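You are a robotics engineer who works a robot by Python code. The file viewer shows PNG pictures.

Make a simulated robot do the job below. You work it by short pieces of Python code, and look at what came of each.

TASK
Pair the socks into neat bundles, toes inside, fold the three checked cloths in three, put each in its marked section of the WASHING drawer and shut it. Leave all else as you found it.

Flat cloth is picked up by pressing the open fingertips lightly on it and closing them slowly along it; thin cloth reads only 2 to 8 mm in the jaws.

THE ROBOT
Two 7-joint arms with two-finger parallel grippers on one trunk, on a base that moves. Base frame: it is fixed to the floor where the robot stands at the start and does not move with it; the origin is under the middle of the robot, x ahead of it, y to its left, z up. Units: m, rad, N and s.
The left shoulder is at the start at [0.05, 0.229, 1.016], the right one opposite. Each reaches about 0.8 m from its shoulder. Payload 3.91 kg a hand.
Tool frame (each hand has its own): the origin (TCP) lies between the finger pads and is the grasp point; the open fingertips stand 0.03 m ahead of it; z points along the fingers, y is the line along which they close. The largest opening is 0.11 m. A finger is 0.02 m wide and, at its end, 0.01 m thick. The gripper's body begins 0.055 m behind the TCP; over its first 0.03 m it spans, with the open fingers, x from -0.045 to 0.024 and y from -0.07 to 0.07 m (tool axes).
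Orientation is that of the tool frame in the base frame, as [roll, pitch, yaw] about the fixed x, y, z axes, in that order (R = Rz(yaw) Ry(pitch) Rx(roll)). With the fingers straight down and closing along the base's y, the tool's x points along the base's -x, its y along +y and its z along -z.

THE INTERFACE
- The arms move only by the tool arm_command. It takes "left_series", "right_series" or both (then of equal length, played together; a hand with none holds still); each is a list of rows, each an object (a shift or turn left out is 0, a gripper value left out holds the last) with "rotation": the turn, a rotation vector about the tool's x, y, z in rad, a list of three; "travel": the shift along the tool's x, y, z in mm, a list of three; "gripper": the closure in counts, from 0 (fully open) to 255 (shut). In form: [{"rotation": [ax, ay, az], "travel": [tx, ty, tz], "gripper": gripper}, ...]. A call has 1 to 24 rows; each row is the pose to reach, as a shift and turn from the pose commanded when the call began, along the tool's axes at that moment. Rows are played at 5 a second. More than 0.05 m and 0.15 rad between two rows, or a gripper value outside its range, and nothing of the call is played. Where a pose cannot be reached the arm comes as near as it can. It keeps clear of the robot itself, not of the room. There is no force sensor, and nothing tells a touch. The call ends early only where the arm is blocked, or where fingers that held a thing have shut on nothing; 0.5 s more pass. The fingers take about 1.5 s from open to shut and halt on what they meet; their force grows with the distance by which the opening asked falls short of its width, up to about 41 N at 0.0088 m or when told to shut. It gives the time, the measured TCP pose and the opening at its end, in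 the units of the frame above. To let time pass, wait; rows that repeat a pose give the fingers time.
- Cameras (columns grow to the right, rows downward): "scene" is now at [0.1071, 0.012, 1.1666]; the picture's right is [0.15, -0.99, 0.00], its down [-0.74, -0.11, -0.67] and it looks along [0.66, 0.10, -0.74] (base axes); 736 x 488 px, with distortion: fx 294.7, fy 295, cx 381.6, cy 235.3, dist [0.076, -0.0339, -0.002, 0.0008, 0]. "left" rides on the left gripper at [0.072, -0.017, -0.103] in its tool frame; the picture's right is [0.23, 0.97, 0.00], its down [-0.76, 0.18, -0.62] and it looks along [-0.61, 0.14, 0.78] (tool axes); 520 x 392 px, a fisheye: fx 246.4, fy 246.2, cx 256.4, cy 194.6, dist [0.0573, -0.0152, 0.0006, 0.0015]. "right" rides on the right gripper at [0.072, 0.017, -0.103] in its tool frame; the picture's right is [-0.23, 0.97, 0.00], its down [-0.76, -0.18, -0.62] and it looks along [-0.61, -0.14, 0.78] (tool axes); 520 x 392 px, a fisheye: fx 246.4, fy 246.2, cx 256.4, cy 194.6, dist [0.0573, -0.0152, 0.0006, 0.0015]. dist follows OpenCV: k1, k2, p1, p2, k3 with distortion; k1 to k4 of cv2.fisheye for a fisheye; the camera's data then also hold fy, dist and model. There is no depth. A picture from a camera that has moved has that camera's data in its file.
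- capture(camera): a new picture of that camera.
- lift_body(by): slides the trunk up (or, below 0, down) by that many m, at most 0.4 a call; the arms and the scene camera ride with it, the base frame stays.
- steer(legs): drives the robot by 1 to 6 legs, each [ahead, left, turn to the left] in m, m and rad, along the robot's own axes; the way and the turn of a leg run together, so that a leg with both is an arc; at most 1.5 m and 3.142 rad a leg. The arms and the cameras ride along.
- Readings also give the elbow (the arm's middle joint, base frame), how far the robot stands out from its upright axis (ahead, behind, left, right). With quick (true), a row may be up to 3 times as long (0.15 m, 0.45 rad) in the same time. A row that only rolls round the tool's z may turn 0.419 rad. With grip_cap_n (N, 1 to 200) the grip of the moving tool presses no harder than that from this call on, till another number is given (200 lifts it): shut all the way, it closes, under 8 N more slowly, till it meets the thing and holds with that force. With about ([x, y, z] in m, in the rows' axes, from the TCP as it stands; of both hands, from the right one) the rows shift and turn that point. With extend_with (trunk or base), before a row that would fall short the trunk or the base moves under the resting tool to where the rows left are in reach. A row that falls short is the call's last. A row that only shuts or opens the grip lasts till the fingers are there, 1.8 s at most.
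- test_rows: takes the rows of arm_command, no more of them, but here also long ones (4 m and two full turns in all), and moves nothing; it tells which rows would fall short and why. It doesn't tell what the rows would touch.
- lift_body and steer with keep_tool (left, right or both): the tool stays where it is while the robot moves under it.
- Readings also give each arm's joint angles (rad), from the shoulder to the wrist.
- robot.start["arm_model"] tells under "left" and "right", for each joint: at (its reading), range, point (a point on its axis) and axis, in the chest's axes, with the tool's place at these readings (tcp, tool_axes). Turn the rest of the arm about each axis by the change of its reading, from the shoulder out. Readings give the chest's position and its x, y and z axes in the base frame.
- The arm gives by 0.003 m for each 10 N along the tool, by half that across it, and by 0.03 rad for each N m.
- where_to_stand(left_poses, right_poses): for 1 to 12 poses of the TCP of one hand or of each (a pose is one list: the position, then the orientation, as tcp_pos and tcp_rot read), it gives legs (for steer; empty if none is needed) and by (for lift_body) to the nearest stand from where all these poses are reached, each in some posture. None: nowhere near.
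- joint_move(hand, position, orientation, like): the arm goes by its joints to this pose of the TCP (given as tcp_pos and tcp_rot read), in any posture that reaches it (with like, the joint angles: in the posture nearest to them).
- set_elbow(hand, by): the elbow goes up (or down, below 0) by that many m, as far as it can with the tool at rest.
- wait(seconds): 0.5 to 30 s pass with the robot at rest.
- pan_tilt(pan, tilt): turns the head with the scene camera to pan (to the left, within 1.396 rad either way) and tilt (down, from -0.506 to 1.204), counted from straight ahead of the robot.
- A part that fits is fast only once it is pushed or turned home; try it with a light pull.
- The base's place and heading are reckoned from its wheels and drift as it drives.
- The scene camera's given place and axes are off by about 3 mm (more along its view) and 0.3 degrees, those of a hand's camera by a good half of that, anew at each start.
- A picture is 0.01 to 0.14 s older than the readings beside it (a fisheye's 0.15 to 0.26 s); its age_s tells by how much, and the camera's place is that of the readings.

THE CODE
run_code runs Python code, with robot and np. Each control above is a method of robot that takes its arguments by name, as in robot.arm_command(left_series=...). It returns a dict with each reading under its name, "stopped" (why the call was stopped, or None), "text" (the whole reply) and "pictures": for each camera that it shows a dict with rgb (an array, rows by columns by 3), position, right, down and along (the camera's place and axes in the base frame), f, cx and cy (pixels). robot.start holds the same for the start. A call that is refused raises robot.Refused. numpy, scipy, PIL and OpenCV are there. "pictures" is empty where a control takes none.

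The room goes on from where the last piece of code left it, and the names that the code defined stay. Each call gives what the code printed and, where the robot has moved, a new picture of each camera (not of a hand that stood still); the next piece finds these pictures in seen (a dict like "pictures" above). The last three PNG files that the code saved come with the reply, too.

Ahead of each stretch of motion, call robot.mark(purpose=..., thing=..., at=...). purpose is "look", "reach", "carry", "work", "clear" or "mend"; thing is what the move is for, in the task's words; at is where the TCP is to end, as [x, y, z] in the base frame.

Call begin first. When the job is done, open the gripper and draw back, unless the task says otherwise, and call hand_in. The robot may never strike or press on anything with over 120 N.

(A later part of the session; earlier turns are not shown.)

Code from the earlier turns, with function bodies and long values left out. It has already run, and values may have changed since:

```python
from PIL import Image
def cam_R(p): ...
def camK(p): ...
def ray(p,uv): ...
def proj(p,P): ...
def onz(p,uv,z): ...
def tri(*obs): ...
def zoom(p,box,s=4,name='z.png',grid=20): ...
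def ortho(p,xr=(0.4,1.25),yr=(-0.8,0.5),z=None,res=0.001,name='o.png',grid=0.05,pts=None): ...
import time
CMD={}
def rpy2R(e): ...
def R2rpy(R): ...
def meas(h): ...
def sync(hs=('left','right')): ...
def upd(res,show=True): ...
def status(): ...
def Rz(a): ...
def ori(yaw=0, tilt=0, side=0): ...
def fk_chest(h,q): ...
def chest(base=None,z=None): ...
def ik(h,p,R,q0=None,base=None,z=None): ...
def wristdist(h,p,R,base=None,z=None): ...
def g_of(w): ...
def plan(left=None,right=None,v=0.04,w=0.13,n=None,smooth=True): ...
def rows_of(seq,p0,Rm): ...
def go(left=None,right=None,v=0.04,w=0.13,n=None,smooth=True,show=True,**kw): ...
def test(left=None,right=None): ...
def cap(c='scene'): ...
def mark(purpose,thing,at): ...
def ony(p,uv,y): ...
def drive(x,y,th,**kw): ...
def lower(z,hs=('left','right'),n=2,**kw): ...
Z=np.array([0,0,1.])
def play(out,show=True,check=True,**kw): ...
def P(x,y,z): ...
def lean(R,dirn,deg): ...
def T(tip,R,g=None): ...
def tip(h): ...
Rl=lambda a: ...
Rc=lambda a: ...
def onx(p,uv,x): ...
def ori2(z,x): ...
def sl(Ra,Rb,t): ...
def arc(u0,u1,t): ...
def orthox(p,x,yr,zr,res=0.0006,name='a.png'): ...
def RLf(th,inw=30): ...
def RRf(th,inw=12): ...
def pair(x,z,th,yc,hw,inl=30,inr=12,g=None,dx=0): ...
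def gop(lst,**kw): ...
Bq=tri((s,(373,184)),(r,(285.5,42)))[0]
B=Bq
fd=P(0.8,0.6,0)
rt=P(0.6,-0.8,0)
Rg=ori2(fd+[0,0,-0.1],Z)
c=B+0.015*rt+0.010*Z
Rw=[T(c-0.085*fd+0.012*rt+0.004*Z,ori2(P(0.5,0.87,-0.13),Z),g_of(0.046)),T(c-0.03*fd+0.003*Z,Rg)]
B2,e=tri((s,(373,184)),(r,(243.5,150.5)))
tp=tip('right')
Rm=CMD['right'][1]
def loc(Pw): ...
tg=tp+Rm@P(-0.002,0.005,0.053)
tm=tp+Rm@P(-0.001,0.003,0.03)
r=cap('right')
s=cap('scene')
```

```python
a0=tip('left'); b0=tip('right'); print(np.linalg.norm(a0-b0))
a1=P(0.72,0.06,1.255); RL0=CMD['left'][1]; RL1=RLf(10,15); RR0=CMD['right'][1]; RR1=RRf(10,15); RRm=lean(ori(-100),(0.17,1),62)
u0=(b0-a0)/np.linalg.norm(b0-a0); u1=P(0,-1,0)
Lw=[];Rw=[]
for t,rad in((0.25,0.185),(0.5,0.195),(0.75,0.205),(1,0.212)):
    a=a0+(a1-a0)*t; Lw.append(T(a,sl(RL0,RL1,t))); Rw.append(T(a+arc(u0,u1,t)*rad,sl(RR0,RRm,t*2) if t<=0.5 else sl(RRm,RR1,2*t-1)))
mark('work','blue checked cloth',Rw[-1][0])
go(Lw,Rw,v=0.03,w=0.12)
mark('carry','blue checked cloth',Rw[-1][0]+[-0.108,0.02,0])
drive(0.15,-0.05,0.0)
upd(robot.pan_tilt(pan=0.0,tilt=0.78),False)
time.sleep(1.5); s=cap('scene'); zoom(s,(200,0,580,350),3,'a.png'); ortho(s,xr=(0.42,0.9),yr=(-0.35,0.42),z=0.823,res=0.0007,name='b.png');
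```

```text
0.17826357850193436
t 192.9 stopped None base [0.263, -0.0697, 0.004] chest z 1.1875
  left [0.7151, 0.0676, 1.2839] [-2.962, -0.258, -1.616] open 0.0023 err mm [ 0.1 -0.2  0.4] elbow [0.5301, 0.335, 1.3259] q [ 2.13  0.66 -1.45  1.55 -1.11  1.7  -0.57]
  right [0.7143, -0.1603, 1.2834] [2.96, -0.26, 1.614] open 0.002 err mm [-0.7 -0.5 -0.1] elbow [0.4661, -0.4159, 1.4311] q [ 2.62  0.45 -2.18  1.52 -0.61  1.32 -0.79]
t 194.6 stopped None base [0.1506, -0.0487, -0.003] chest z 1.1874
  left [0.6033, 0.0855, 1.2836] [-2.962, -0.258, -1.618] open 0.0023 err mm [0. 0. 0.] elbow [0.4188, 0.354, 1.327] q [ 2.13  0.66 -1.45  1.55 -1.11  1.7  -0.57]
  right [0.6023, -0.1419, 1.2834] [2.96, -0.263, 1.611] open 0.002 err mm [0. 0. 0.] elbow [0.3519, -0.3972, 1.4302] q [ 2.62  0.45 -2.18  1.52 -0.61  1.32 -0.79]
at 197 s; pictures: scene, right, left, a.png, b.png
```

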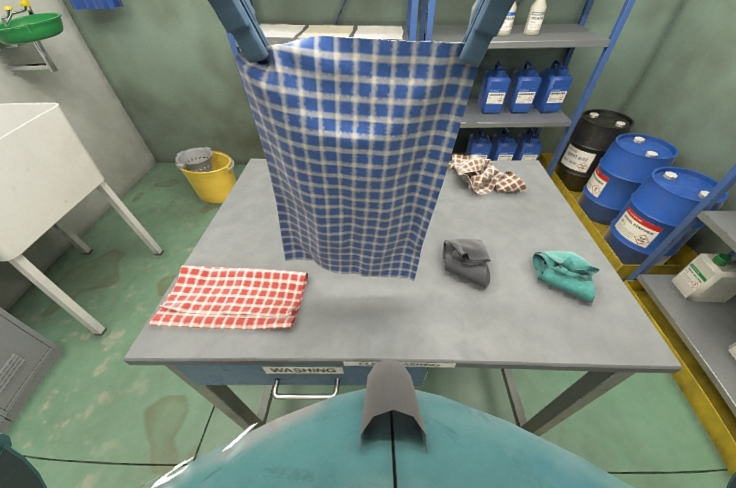

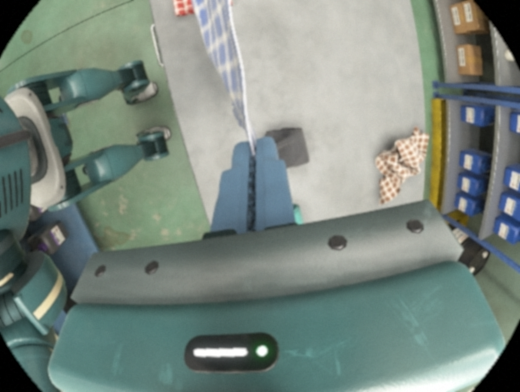

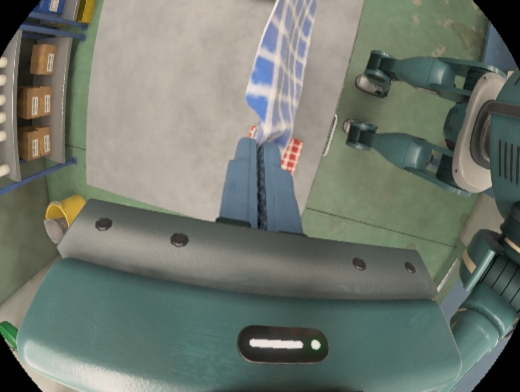

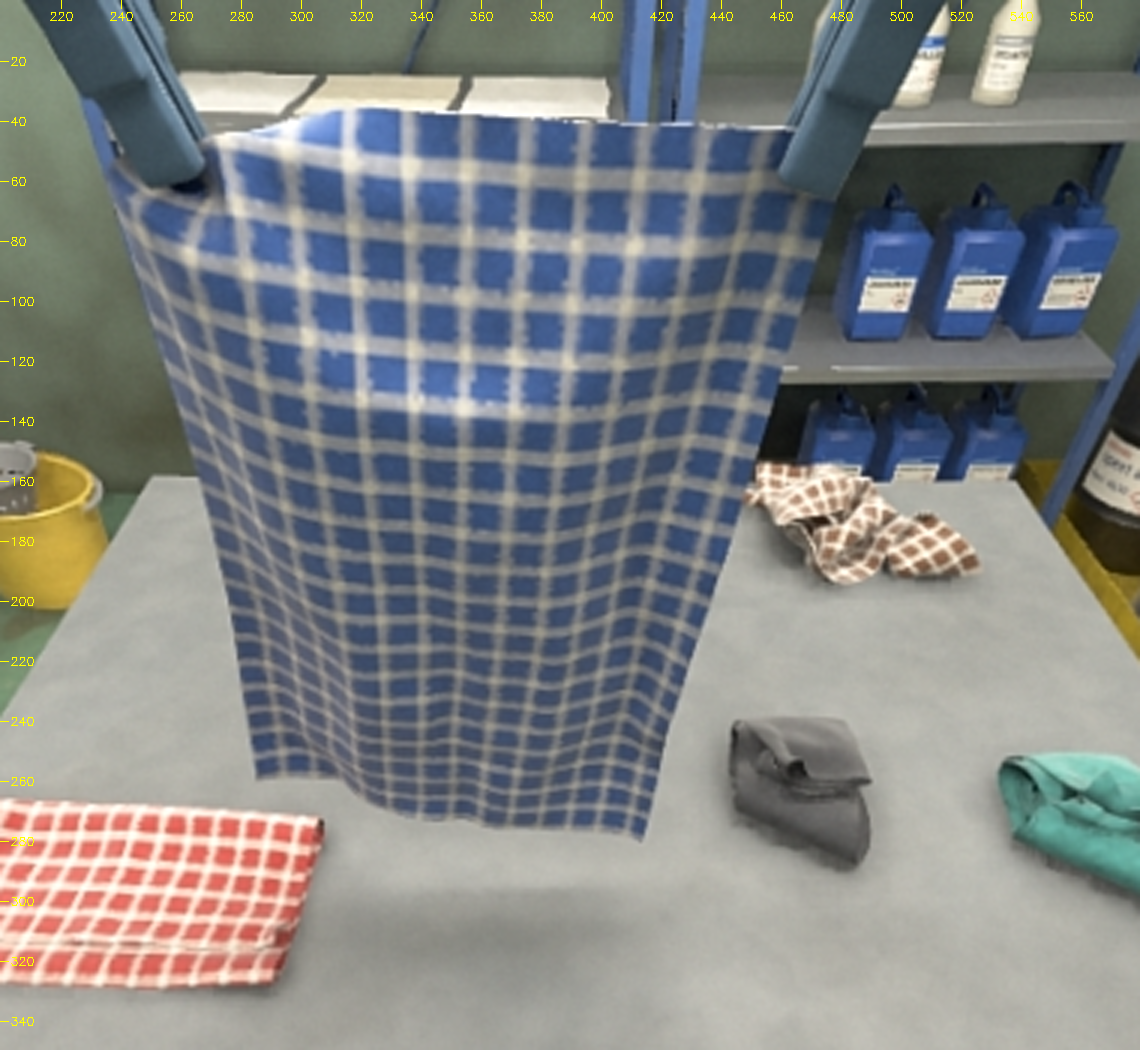

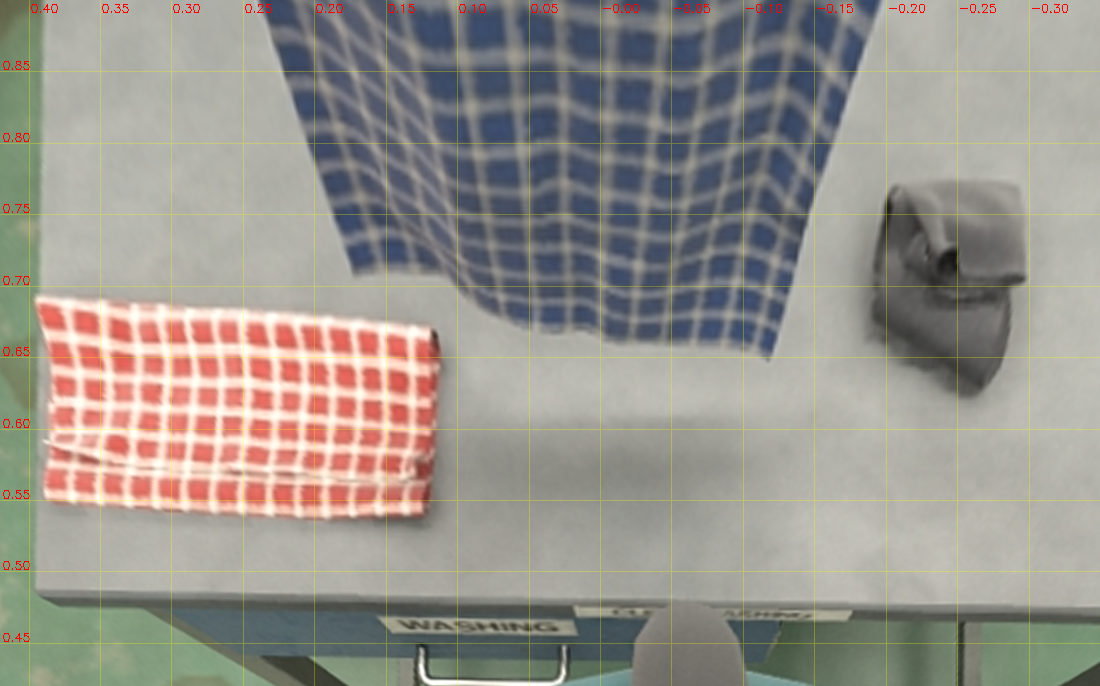

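```python
print(tip('left'),tip('right'))
r=cap('right'); l=cap('left')
print(onx(s,[(285,259.5),(413,279),(236,53),(478,66),(320,36),(462,42)],0.605).round(3))
orthox(s,0.605,(-0.2,0.18),(0.85,1.3),res=0.0005);
```

```text
[0.60829752 0.07772422 1.25505947] [ 0.60740519 -0.13401732  1.25490789]
[[ 0.605  0.122  0.942]
 [ 0.605 -0.109  0.884]
 [ 0.605  0.096  1.258]
 [ 0.605 -0.148  1.247]
 [ 0.605  0.011  1.273]
 [ 0.605 -0.128  1.268]]
at 198 s; pictures: a.png
```

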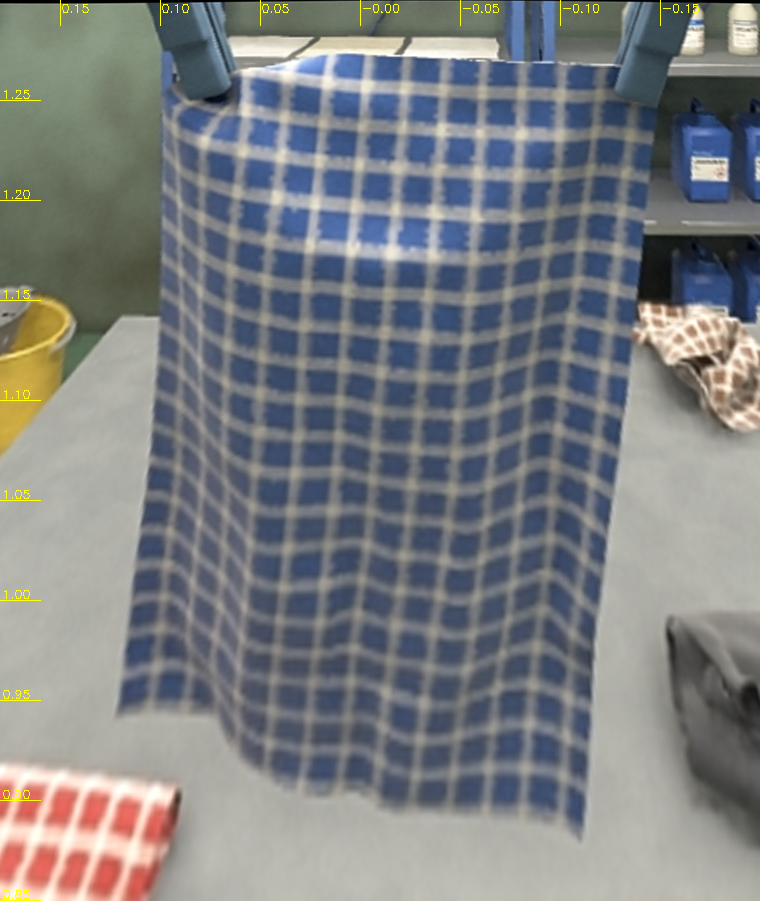

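```python
def pair(x,z,th,yc,hw,inl=30,inr=12,g=None,dx=0,dz=0):
    return T((x+dx,yc+hw,z+dz),RLf(th,inl),g),T((x-dx,yc-hw,z-dz),RRf(th,inr),g)
yc=-0.045; hw=0.110
mark('carry','blue checked cloth',(0.79,-0.16,1.245))
gop([pair(0.80,1.21,22,yc,hw,12,12,dz=-0.009)],v=0.03)
time.sleep(1.5); s=cap('scene'); orthox(s,0.80,(-0.25,0.15),(0.82,1.27),res=0.0005);
```

```text
t 200.0 stopped None base [0.1503, -0.0486, -0.003] chest z 1.1874
  left [0.7889, 0.0714, 1.2282] [-2.749, -0.196, -1.651] open 0.0023 err mm [-0.1  0.2 -0. ] elbow [0.4791, 0.2621, 1.2991] q [ 1.95  0.33 -1.55  0.92 -1.41  1.47 -0.99]
  right [0.7887, -0.1603, 1.2455] [2.754, -0.192, 1.653] open 0.002 err mm [-0.3  0.9 -0.7] elbow [0.4521, -0.324, 1.3639] q [ 2.22  0.2  -2.17  0.83 -0.81  1.28 -1.13]
at 201 s; pictures: scene, right, left, a.png
```

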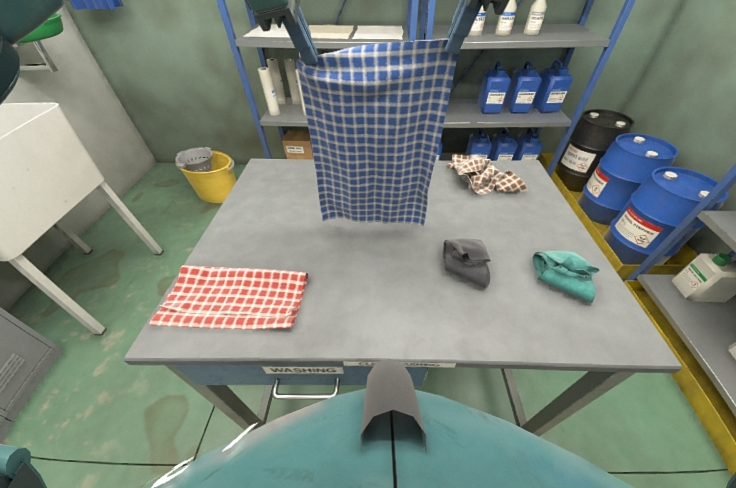

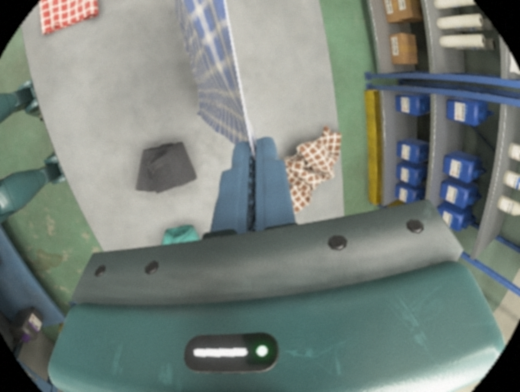

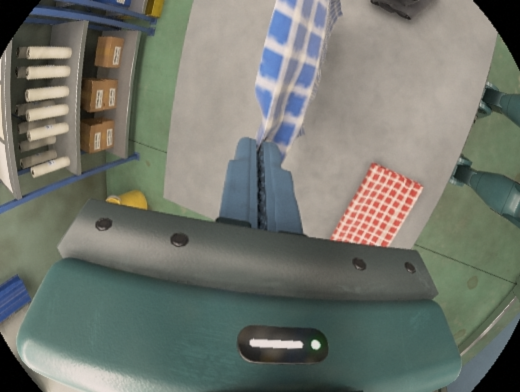

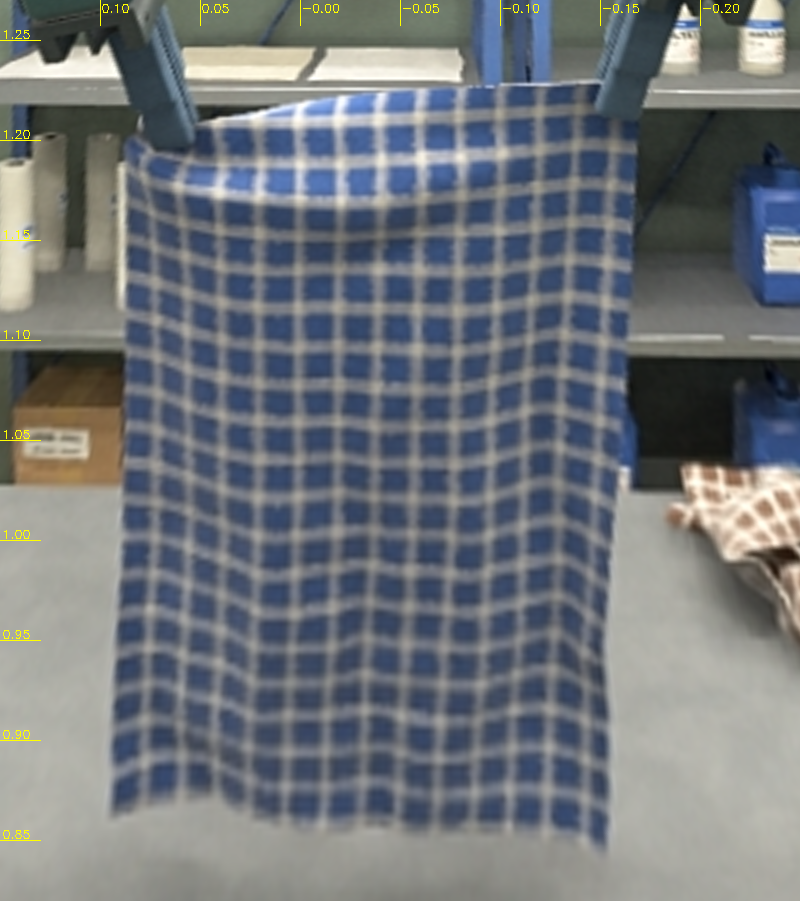

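```python
yc=-0.047; hw=0.111
mark('work','blue checked cloth',(0.45,-0.16,0.97))
gop([pair(0.77,1.175,22,yc,hw,12,12,dz=-0.011),pair(0.655,1.10,20,yc,hw,12,12,dz=-0.011),pair(0.525,0.99,12,yc,hw,12,12,dz=-0.01,dx=0.003),pair(0.452,0.93,3,yc,hw,12,12,dz=-0.009,dx=0.004)],v=0.025)
s=cap('scene'); ortho(s,xr=(0.43,0.85),yr=(-0.27,0.2),z=0.821,res=0.0005,name='a.png');
```

```text
t 205.7 stopped None base [0.1503, -0.0486, -0.003] chest z 1.1876
  left [0.454, 0.0699, 0.951] [-3.084, -0.213, -1.583] open 0.002 err mm [-0.5 -0.3  0.7] elbow [0.418, 0.4041, 1.1959] q [ 1.64  0.86 -1.86  2.4  -1.77  1.17 -0.01]
  right [0.4449, -0.1632, 0.9681] [3.082, -0.21, 1.585] open 0.002 err mm [-1.6  1.  -0.2] elbow [0.4211, -0.469, 1.294] q [ 2.07  0.71 -2.24  2.44 -1.64  0.88  0.06]
at 206 s; pictures: scene, right, left, a.png
```

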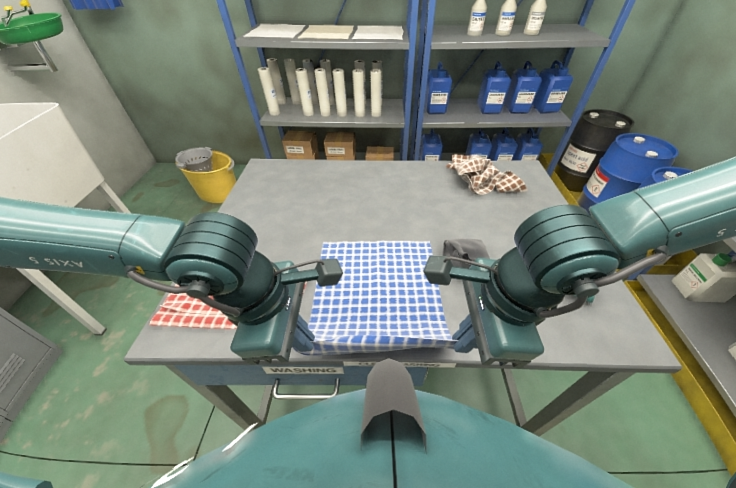

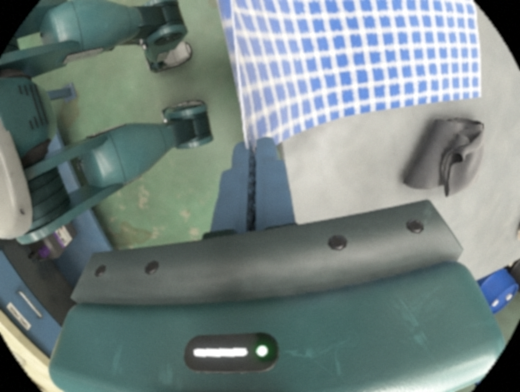

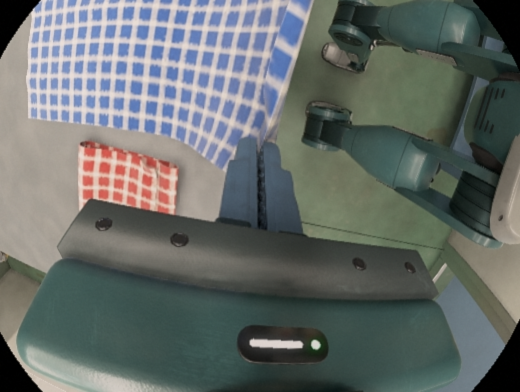

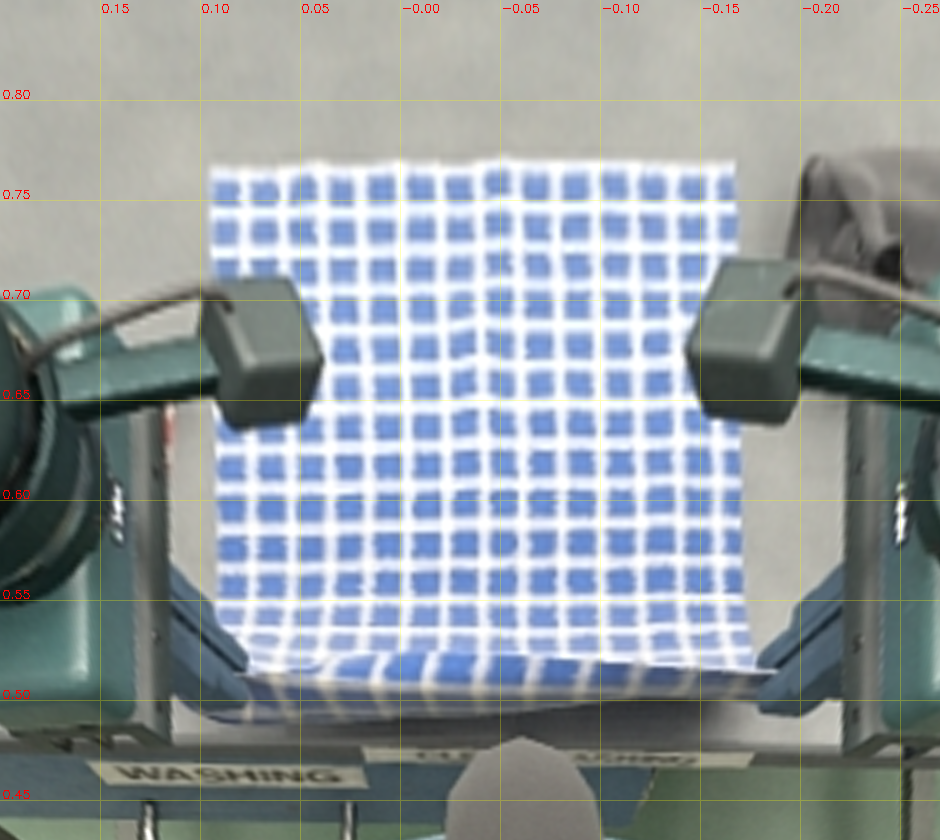

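```python
mark('work','blue checked cloth',(0.62,-0.16,0.866))
gop([pair(0.503,0.92,-5,yc,hw,12,12,dz=-0.01),pair(0.555,0.897,-18,yc,hw,12,12,dz=-0.008,dx=-0.006),pair(0.586,0.866,-30,yc,hw,11,11,dz=-0.004,dx=-0.009),pair(0.597,0.841,-35,yc,hw,10,10,dx=-0.010)],v=0.02)
s=cap('scene'); ortho(s,xr=(0.43,0.85),yr=(-0.27,0.2),z=0.823,res=0.0005,name='a.png');
```

```text
t 208.7 stopped None base [0.1502, -0.0486, -0.003] chest z 1.1876
  left [0.6033, 0.0688, 0.8658] [2.531, -0.147, -1.469] open 0.002 err mm [-0.6 -0.4  0.6] elbow [0.4889, 0.2791, 1.1217] q [ 1.36  0.38 -1.78  1.1  -1.08  1.57 -0.87]
  right [0.6229, -0.1624, 0.8654] [-2.527, -0.143, 1.47] open 0.002 err mm [-1.   0.8  0.2] elbow [0.501, -0.342, 1.149] q [ 1.47  0.27 -2.05  0.94 -0.84  1.52 -1.  ]
at 209 s; pictures: scene, right, left, a.png
```

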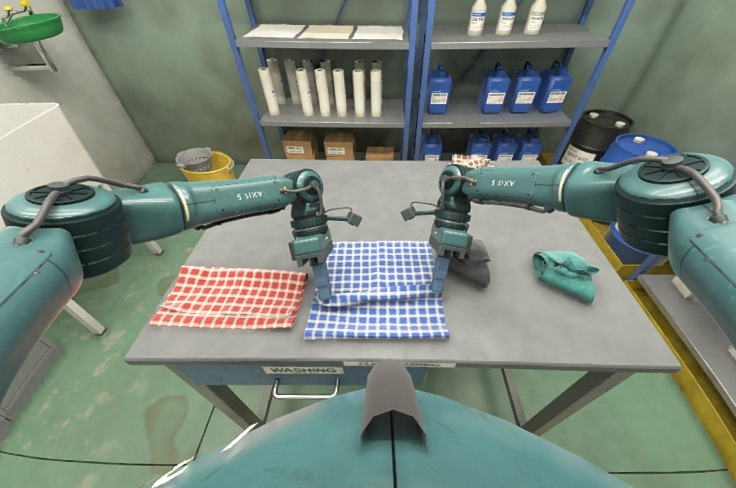

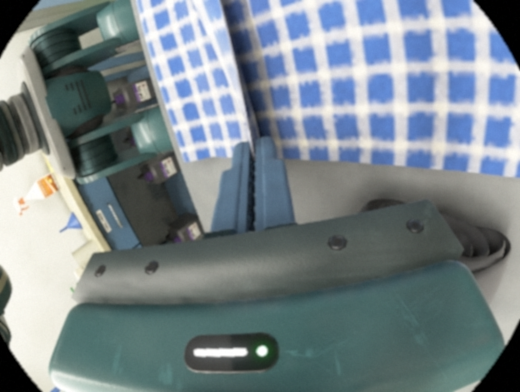

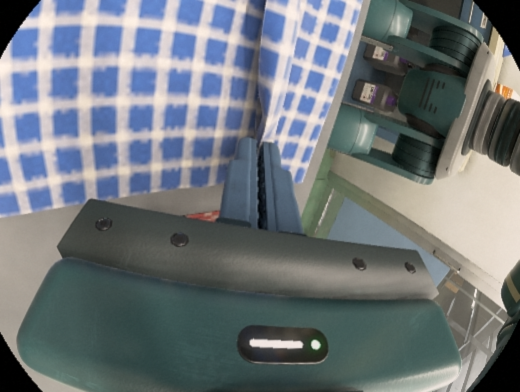

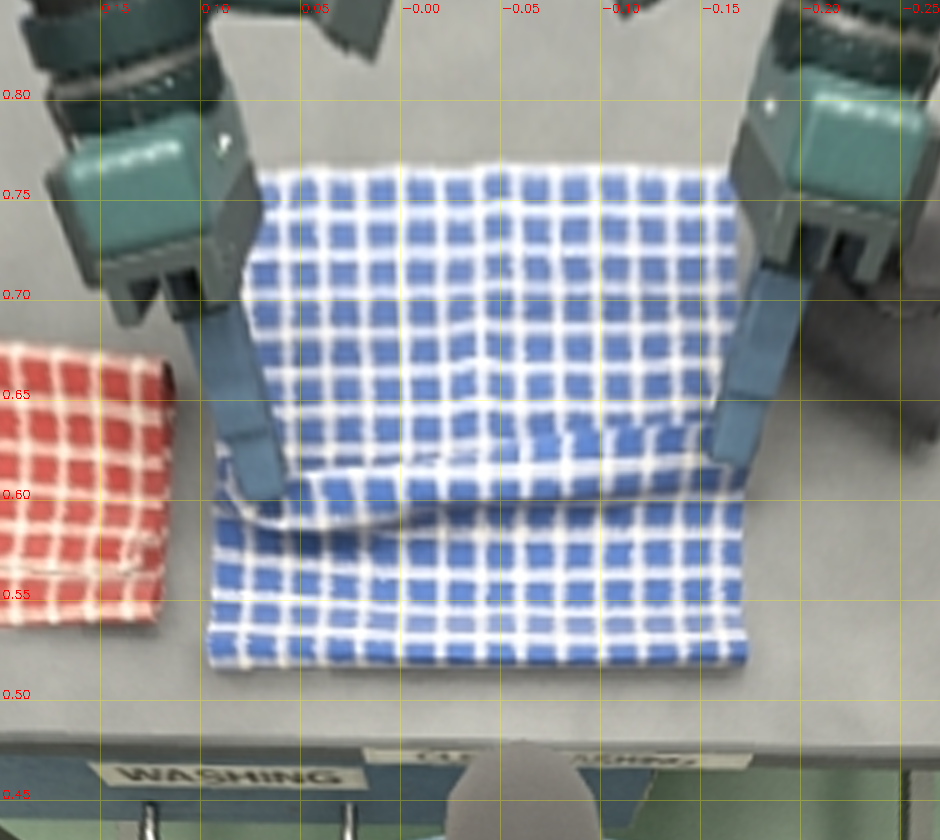

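```python
g=g_of(0.028)
mark('clear','blue checked cloth',(0.745,-0.155,0.885))
def TL(x,y,z,th=0,inw=8,g=None): return T((x,y,z),RLf(th,inw),g)
def TR(x,y,z,th=0,inw=8,g=None): return T((x,y,z),RRf(th,inw),g)
Lw=[TL(0.594,0.064,0.828,-12,8),TL(0.608,0.066,0.824,-4,6,g),TL(0.655,0.074,0.825,-2,6),TL(0.70,0.076,0.858,0,8),TL(0.745,0.075,0.855,4,8)]
Rw=[TR(0.612,-0.158,0.832,-28,10),TR(0.620,-0.158,0.835,-20,8,g),TR(0.67,-0.158,0.828,-5,6),TR(0.705,-0.155,0.862,0,8),TR(0.745,-0.149,0.858,4,8)]
go(Lw,Rw,n=[3,3,4,2,2])
l=cap('left'); r=cap('right'); s=cap('scene')
a=ortho(l,xr=(0.55,0.82),yr=(-0.02,0.13),z=0.821,res=0.0004,name=None,pts=[tip('left')]); b=ortho(r,xr=(0.55,0.82),yr=(-0.21,-0.06),z=0.821,res=0.0004,name=None,pts=[tip('right')])
Image.fromarray(np.hstack([a,b])).save('a.png'); ortho(s,xr=(0.47,0.82),yr=(-0.22,0.15),z=0.822,res=0.0005,name='b.png');
```

```text
t 212.2 stopped None base [0.1503, -0.0486, -0.003] chest z 1.1873
  left [0.7423, 0.079, 0.885] [-3.074, -0.141, -1.581] open 0.0284 err mm [-0.6 -0.2  0.4] elbow [0.495, 0.2751, 1.153] q [ 1.47  0.37 -1.8   1.06 -1.45  1.16 -0.91]
  right [0.7419, -0.153, 0.888] [3.075, -0.14, 1.581] open 0.0281 err mm [-1.   0.2  0.4] elbow [0.5041, -0.3421, 1.1909] q [ 1.62  0.26 -2.1   1.04 -1.17  1.02 -0.92]
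at 212 s; pictures: scene, right, left, a.png, b.png
```

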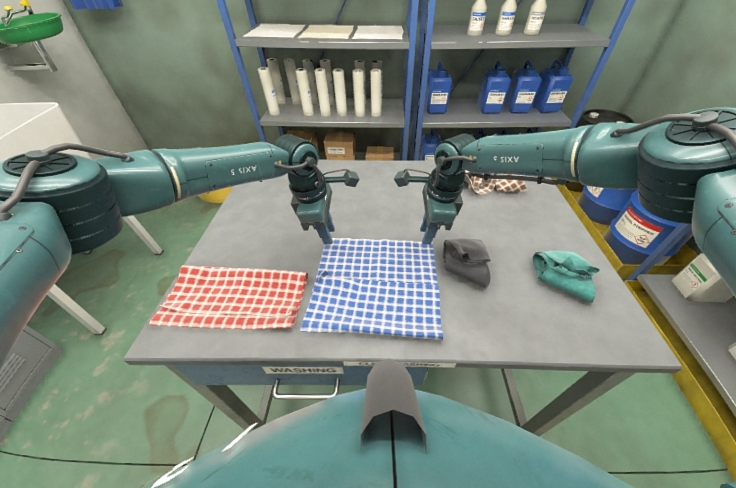

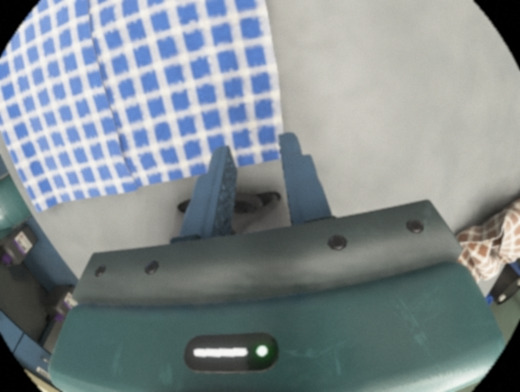

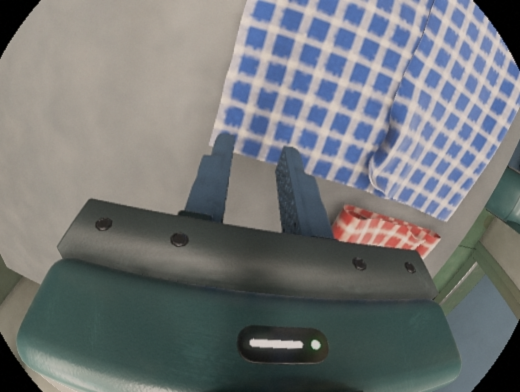

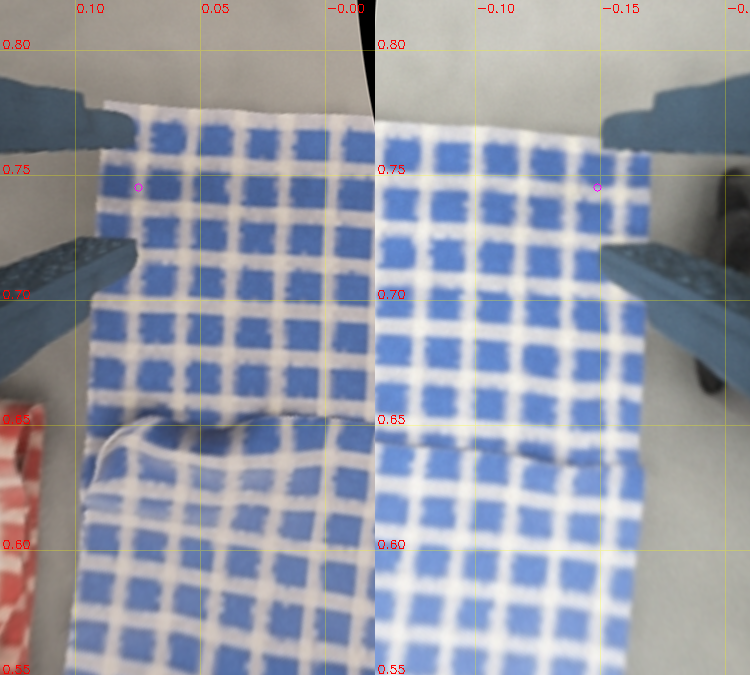

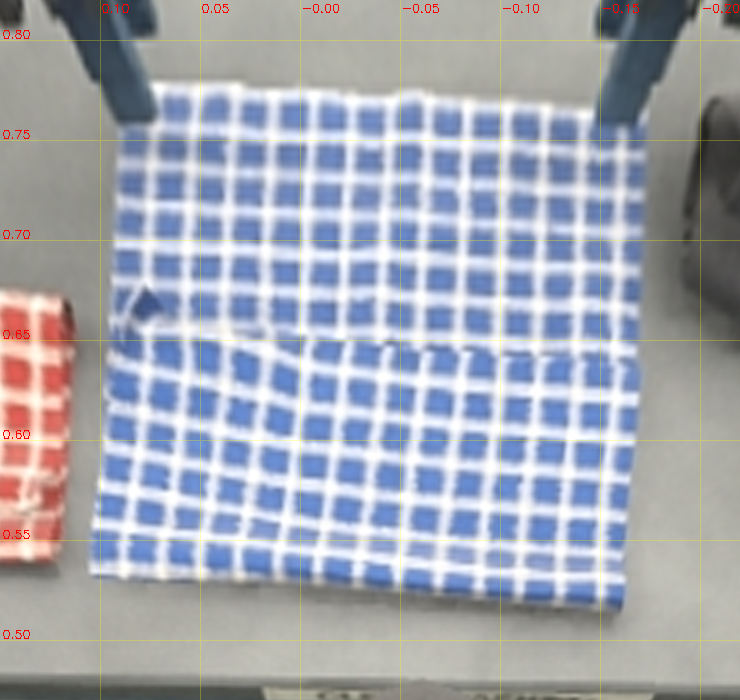

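```python
a=zoom(l,(340,115,430,215),8,None); b=zoom(s,(300,255,360,305),16,None); Image.fromarray(np.hstack([a,b])).save('a.png')
print(tri((s,(323,269)),(l,(371,165))))
```

```text
(array([0.6621, 0.0719, 0.8423]), [0.0052, 0.0052])
at 212 s; pictures: a.png
```

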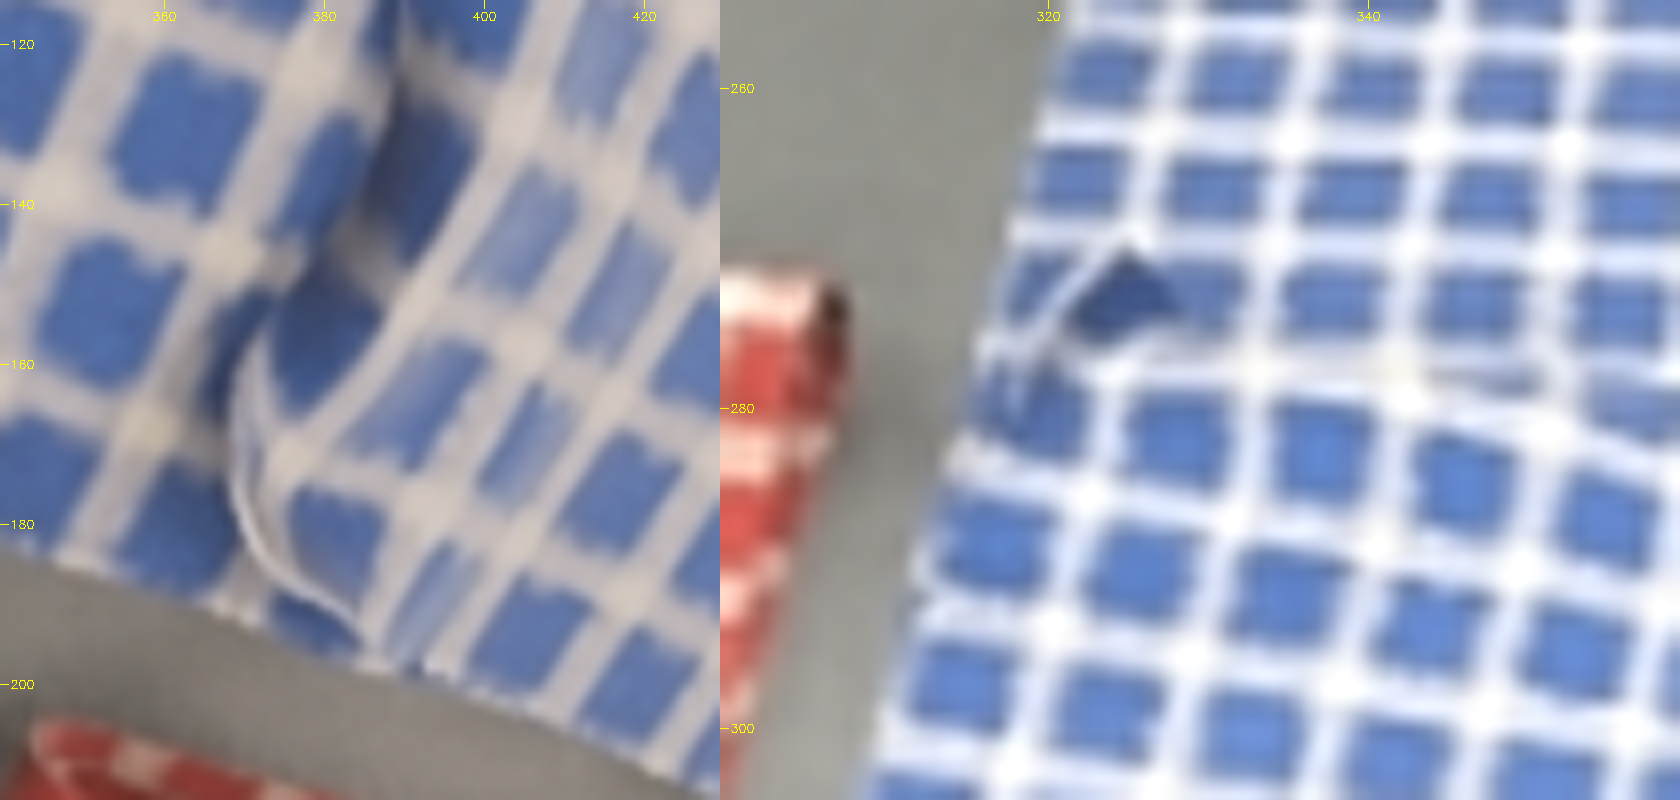

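```python
mark('reach','blue checked cloth, far corners',(0.745,-0.156,0.848))
go([TL(0.760,0.071,0.835),TL(0.760,0.071,0.8165)],[TR(0.745,-0.152,0.835),TR(0.745,-0.152,0.8172)],v=[0.02,0.01])
mark('work','blue checked cloth, far corners',(0.734,-0.156,0.848))
go([TL(0.748,0.071,0.8165,g=255)],[TR(0.733,-0.152,0.8172,g=255)],n=[5])
a=zoom(cap('left'),(130,40,400,240),3,None); b=zoom(cap('right'),(130,40,400,240),3,None); Image.fromarray(np.hstack([a,b])).save('a.png')
ortho(cap('scene'),xr=(0.47,0.82),yr=(-0.22,0.15),z=0.822,res=0.0005,name='b.png');
```

```text
t 213.4 stopped None base [0.1502, -0.0486, -0.003] chest z 1.1875
  left [0.7591, 0.0752, 0.8489] [-3.137, -0.141, -1.572] open 0.0284 err mm [-0.9  0.   2.7] elbow [0.501, 0.2292, 1.1249] q [ 1.38  0.22 -1.77  0.74 -1.39  1.2  -1.08]
  right [0.7448, -0.1555, 0.8497] [3.136, -0.142, 1.571] open 0.0281 err mm [-0.2  0.7  2.8] elbow [0.5062, -0.3211, 1.1559] q [ 1.5   0.2  -2.07  0.85 -1.13  1.06 -1.03]
t 214.8 stopped None base [0.1503, -0.0486, -0.003] chest z 1.1872
  left [0.7484, 0.0745, 0.8485] [-3.138, -0.143, -1.572] open 0.002 err mm [ 0.4 -0.7  2.3] elbow [0.4989, 0.2441, 1.1271] q [ 1.39  0.27 -1.78  0.84 -1.41  1.18 -1.03]
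  right [0.7335, -0.155, 0.85] [3.133, -0.145, 1.571] open 0.0059 err mm [0.5 1.2 3.1] elbow [0.505, -0.332, 1.1662] q [ 1.54  0.23 -2.12  0.95 -1.12  1.02 -0.98]
at 215 s; pictures: scene, right, left, a.png, b.png
```

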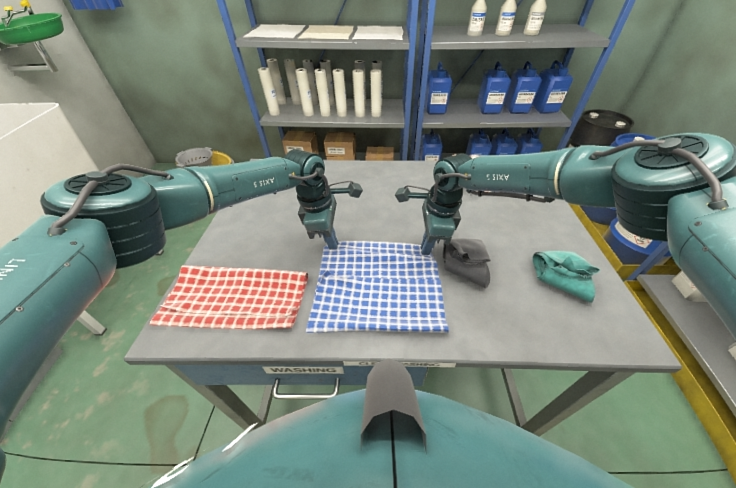

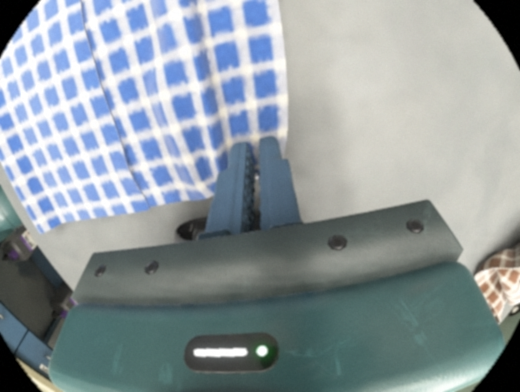

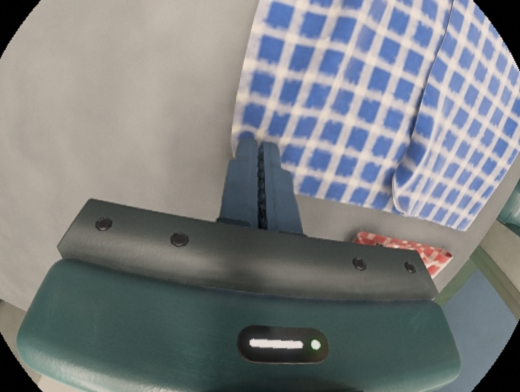

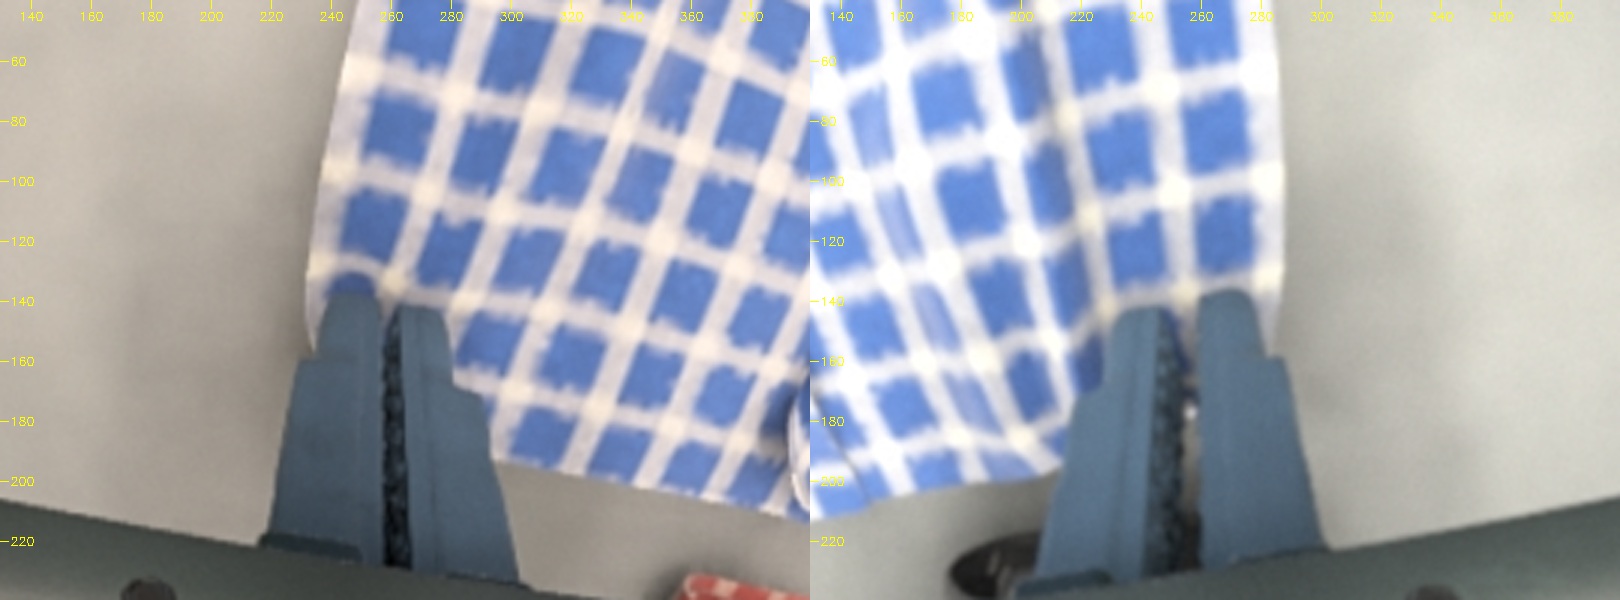

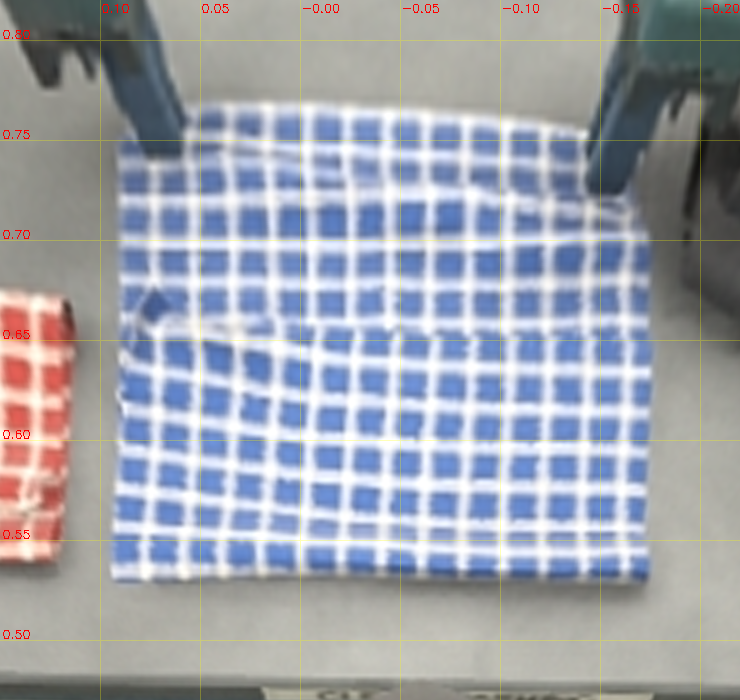

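```python
mark('work','blue checked cloth',(0.56,-0.16,0.868))
Lw=[TL(0.738,0.071,0.86,3,9),TL(0.678,0.072,0.905,12,10),TL(0.612,0.073,0.887,24,10),TL(0.576,0.073,0.845,32,10)]
Rw=[TR(0.729,-0.152,0.86,3,9),TR(0.674,-0.152,0.903,12,10),TR(0.612,-0.151,0.886,24,10),TR(0.578,-0.151,0.845,32,10)]
go(Lw,Rw,v=0.022)
ortho(cap('scene'),xr=(0.47,0.82),yr=(-0.22,0.15),z=0.824,res=0.0005,name='b.png');
```

```text
t 218.5 stopped None base [0.1503, -0.0486, -0.003] chest z 1.1872
  left [0.56, 0.0778, 0.8706] [-2.576, -0.146, -1.661] open 0.0017 err mm [-0.3 -0.4  0.5] elbow [0.4311, 0.386, 1.1451] q [ 1.43  0.78 -2.02  2.2  -2.63  1.07  0.18]
  right [0.5613, -0.156, 0.8705] [2.572, -0.147, 1.66] open 0.0059 err mm [-1.   0.2  0.4] elbow [0.4601, -0.447, 1.1818] q [ 1.6   0.63 -2.21  2.18 -2.62  1.02  0.38]
at 218 s; pictures: scene, right, left, b.png
```

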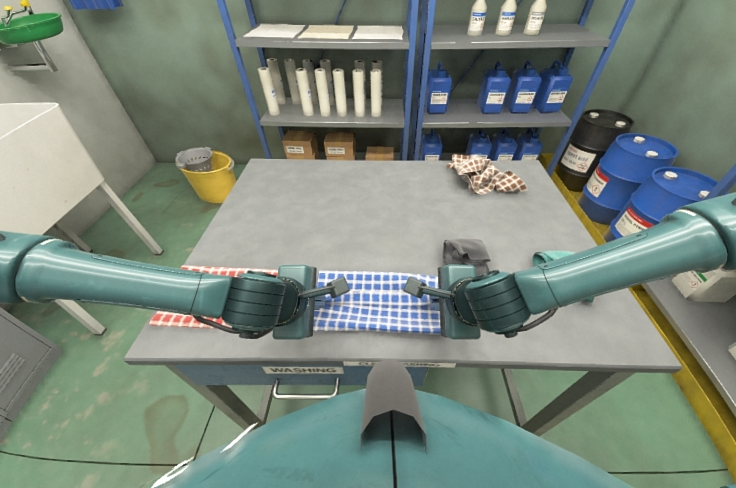

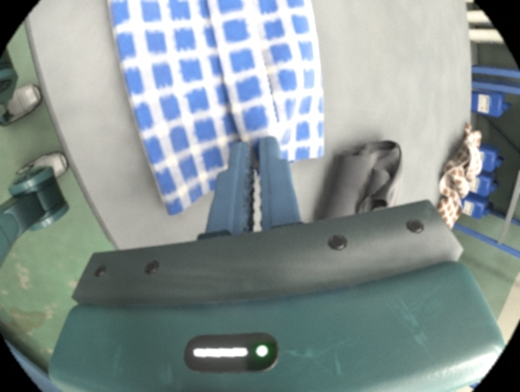

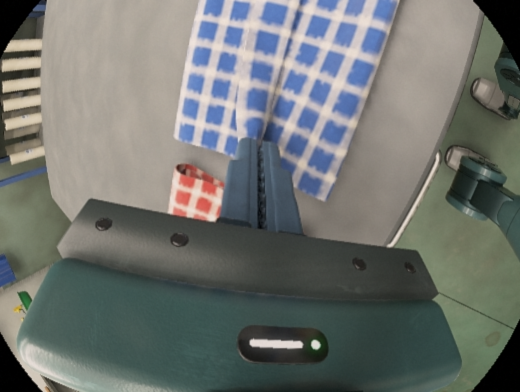

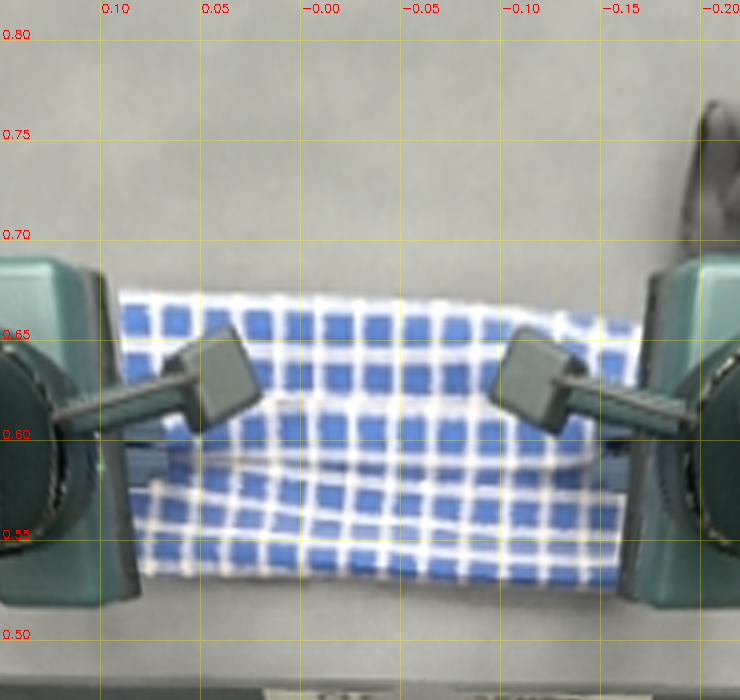

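```python
g=g_of(0.04)
mark('clear','blue checked cloth',(0.57,-0.18,0.96))
Lw=[TL(0.568,0.073,0.842,29,10),TL(0.574,0.073,0.841,18,10,g),TL(0.572,0.073,0.831,5),TL(0.508,0.076,0.829,2),TL(0.50,0.078,0.86,0,10),TL(0.57,0.10,0.93,0,12)]
Rw=[TR(0.577,-0.151,0.843,29,10),TR(0.581,-0.151,0.841,18,10,g),TR(0.578,-0.151,0.831,5),TR(0.51,-0.154,0.829,2),TR(0.50,-0.156,0.86,0,10),TR(0.57,-0.18,0.93,0,12)]
go(Lw,Rw,n=[1,4,2,4,1,3])
s=cap('scene'); ortho(s,xr=(0.47,0.82),yr=(-0.22,0.15),z=0.825,res=0.0005,name='b.png')
l=cap('left'); r=cap('right')
a=zoom(l,(150,0,340,140),4,None); b=zoom(r,(170,0,360,140),4,None); Image.fromarray(np.hstack([a,b])).save('a.png')
```

```text
t 222.7 stopped None base [0.1503, -0.0486, -0.003] chest z 1.1873
  left [0.5696, 0.1066, 0.9601] [3.14, -0.212, -1.569] open 0.0396 err mm [-0.4  0.4  0.8] elbow [0.421, 0.399, 1.2121] q [ 1.71  0.84 -1.88  1.96 -1.46  1.16 -0.5 ]
  right [0.5703, -0.1855, 0.9582] [-3.142, -0.206, 1.572] open 0.0396 err mm [ 0.3  0.7 -1.1] elbow [0.4338, -0.475, 1.2379] q [ 1.82  0.75 -2.02  1.95 -1.4   1.06 -0.47]
at 223 s; pictures: scene, right, left, b.png, a.png
```

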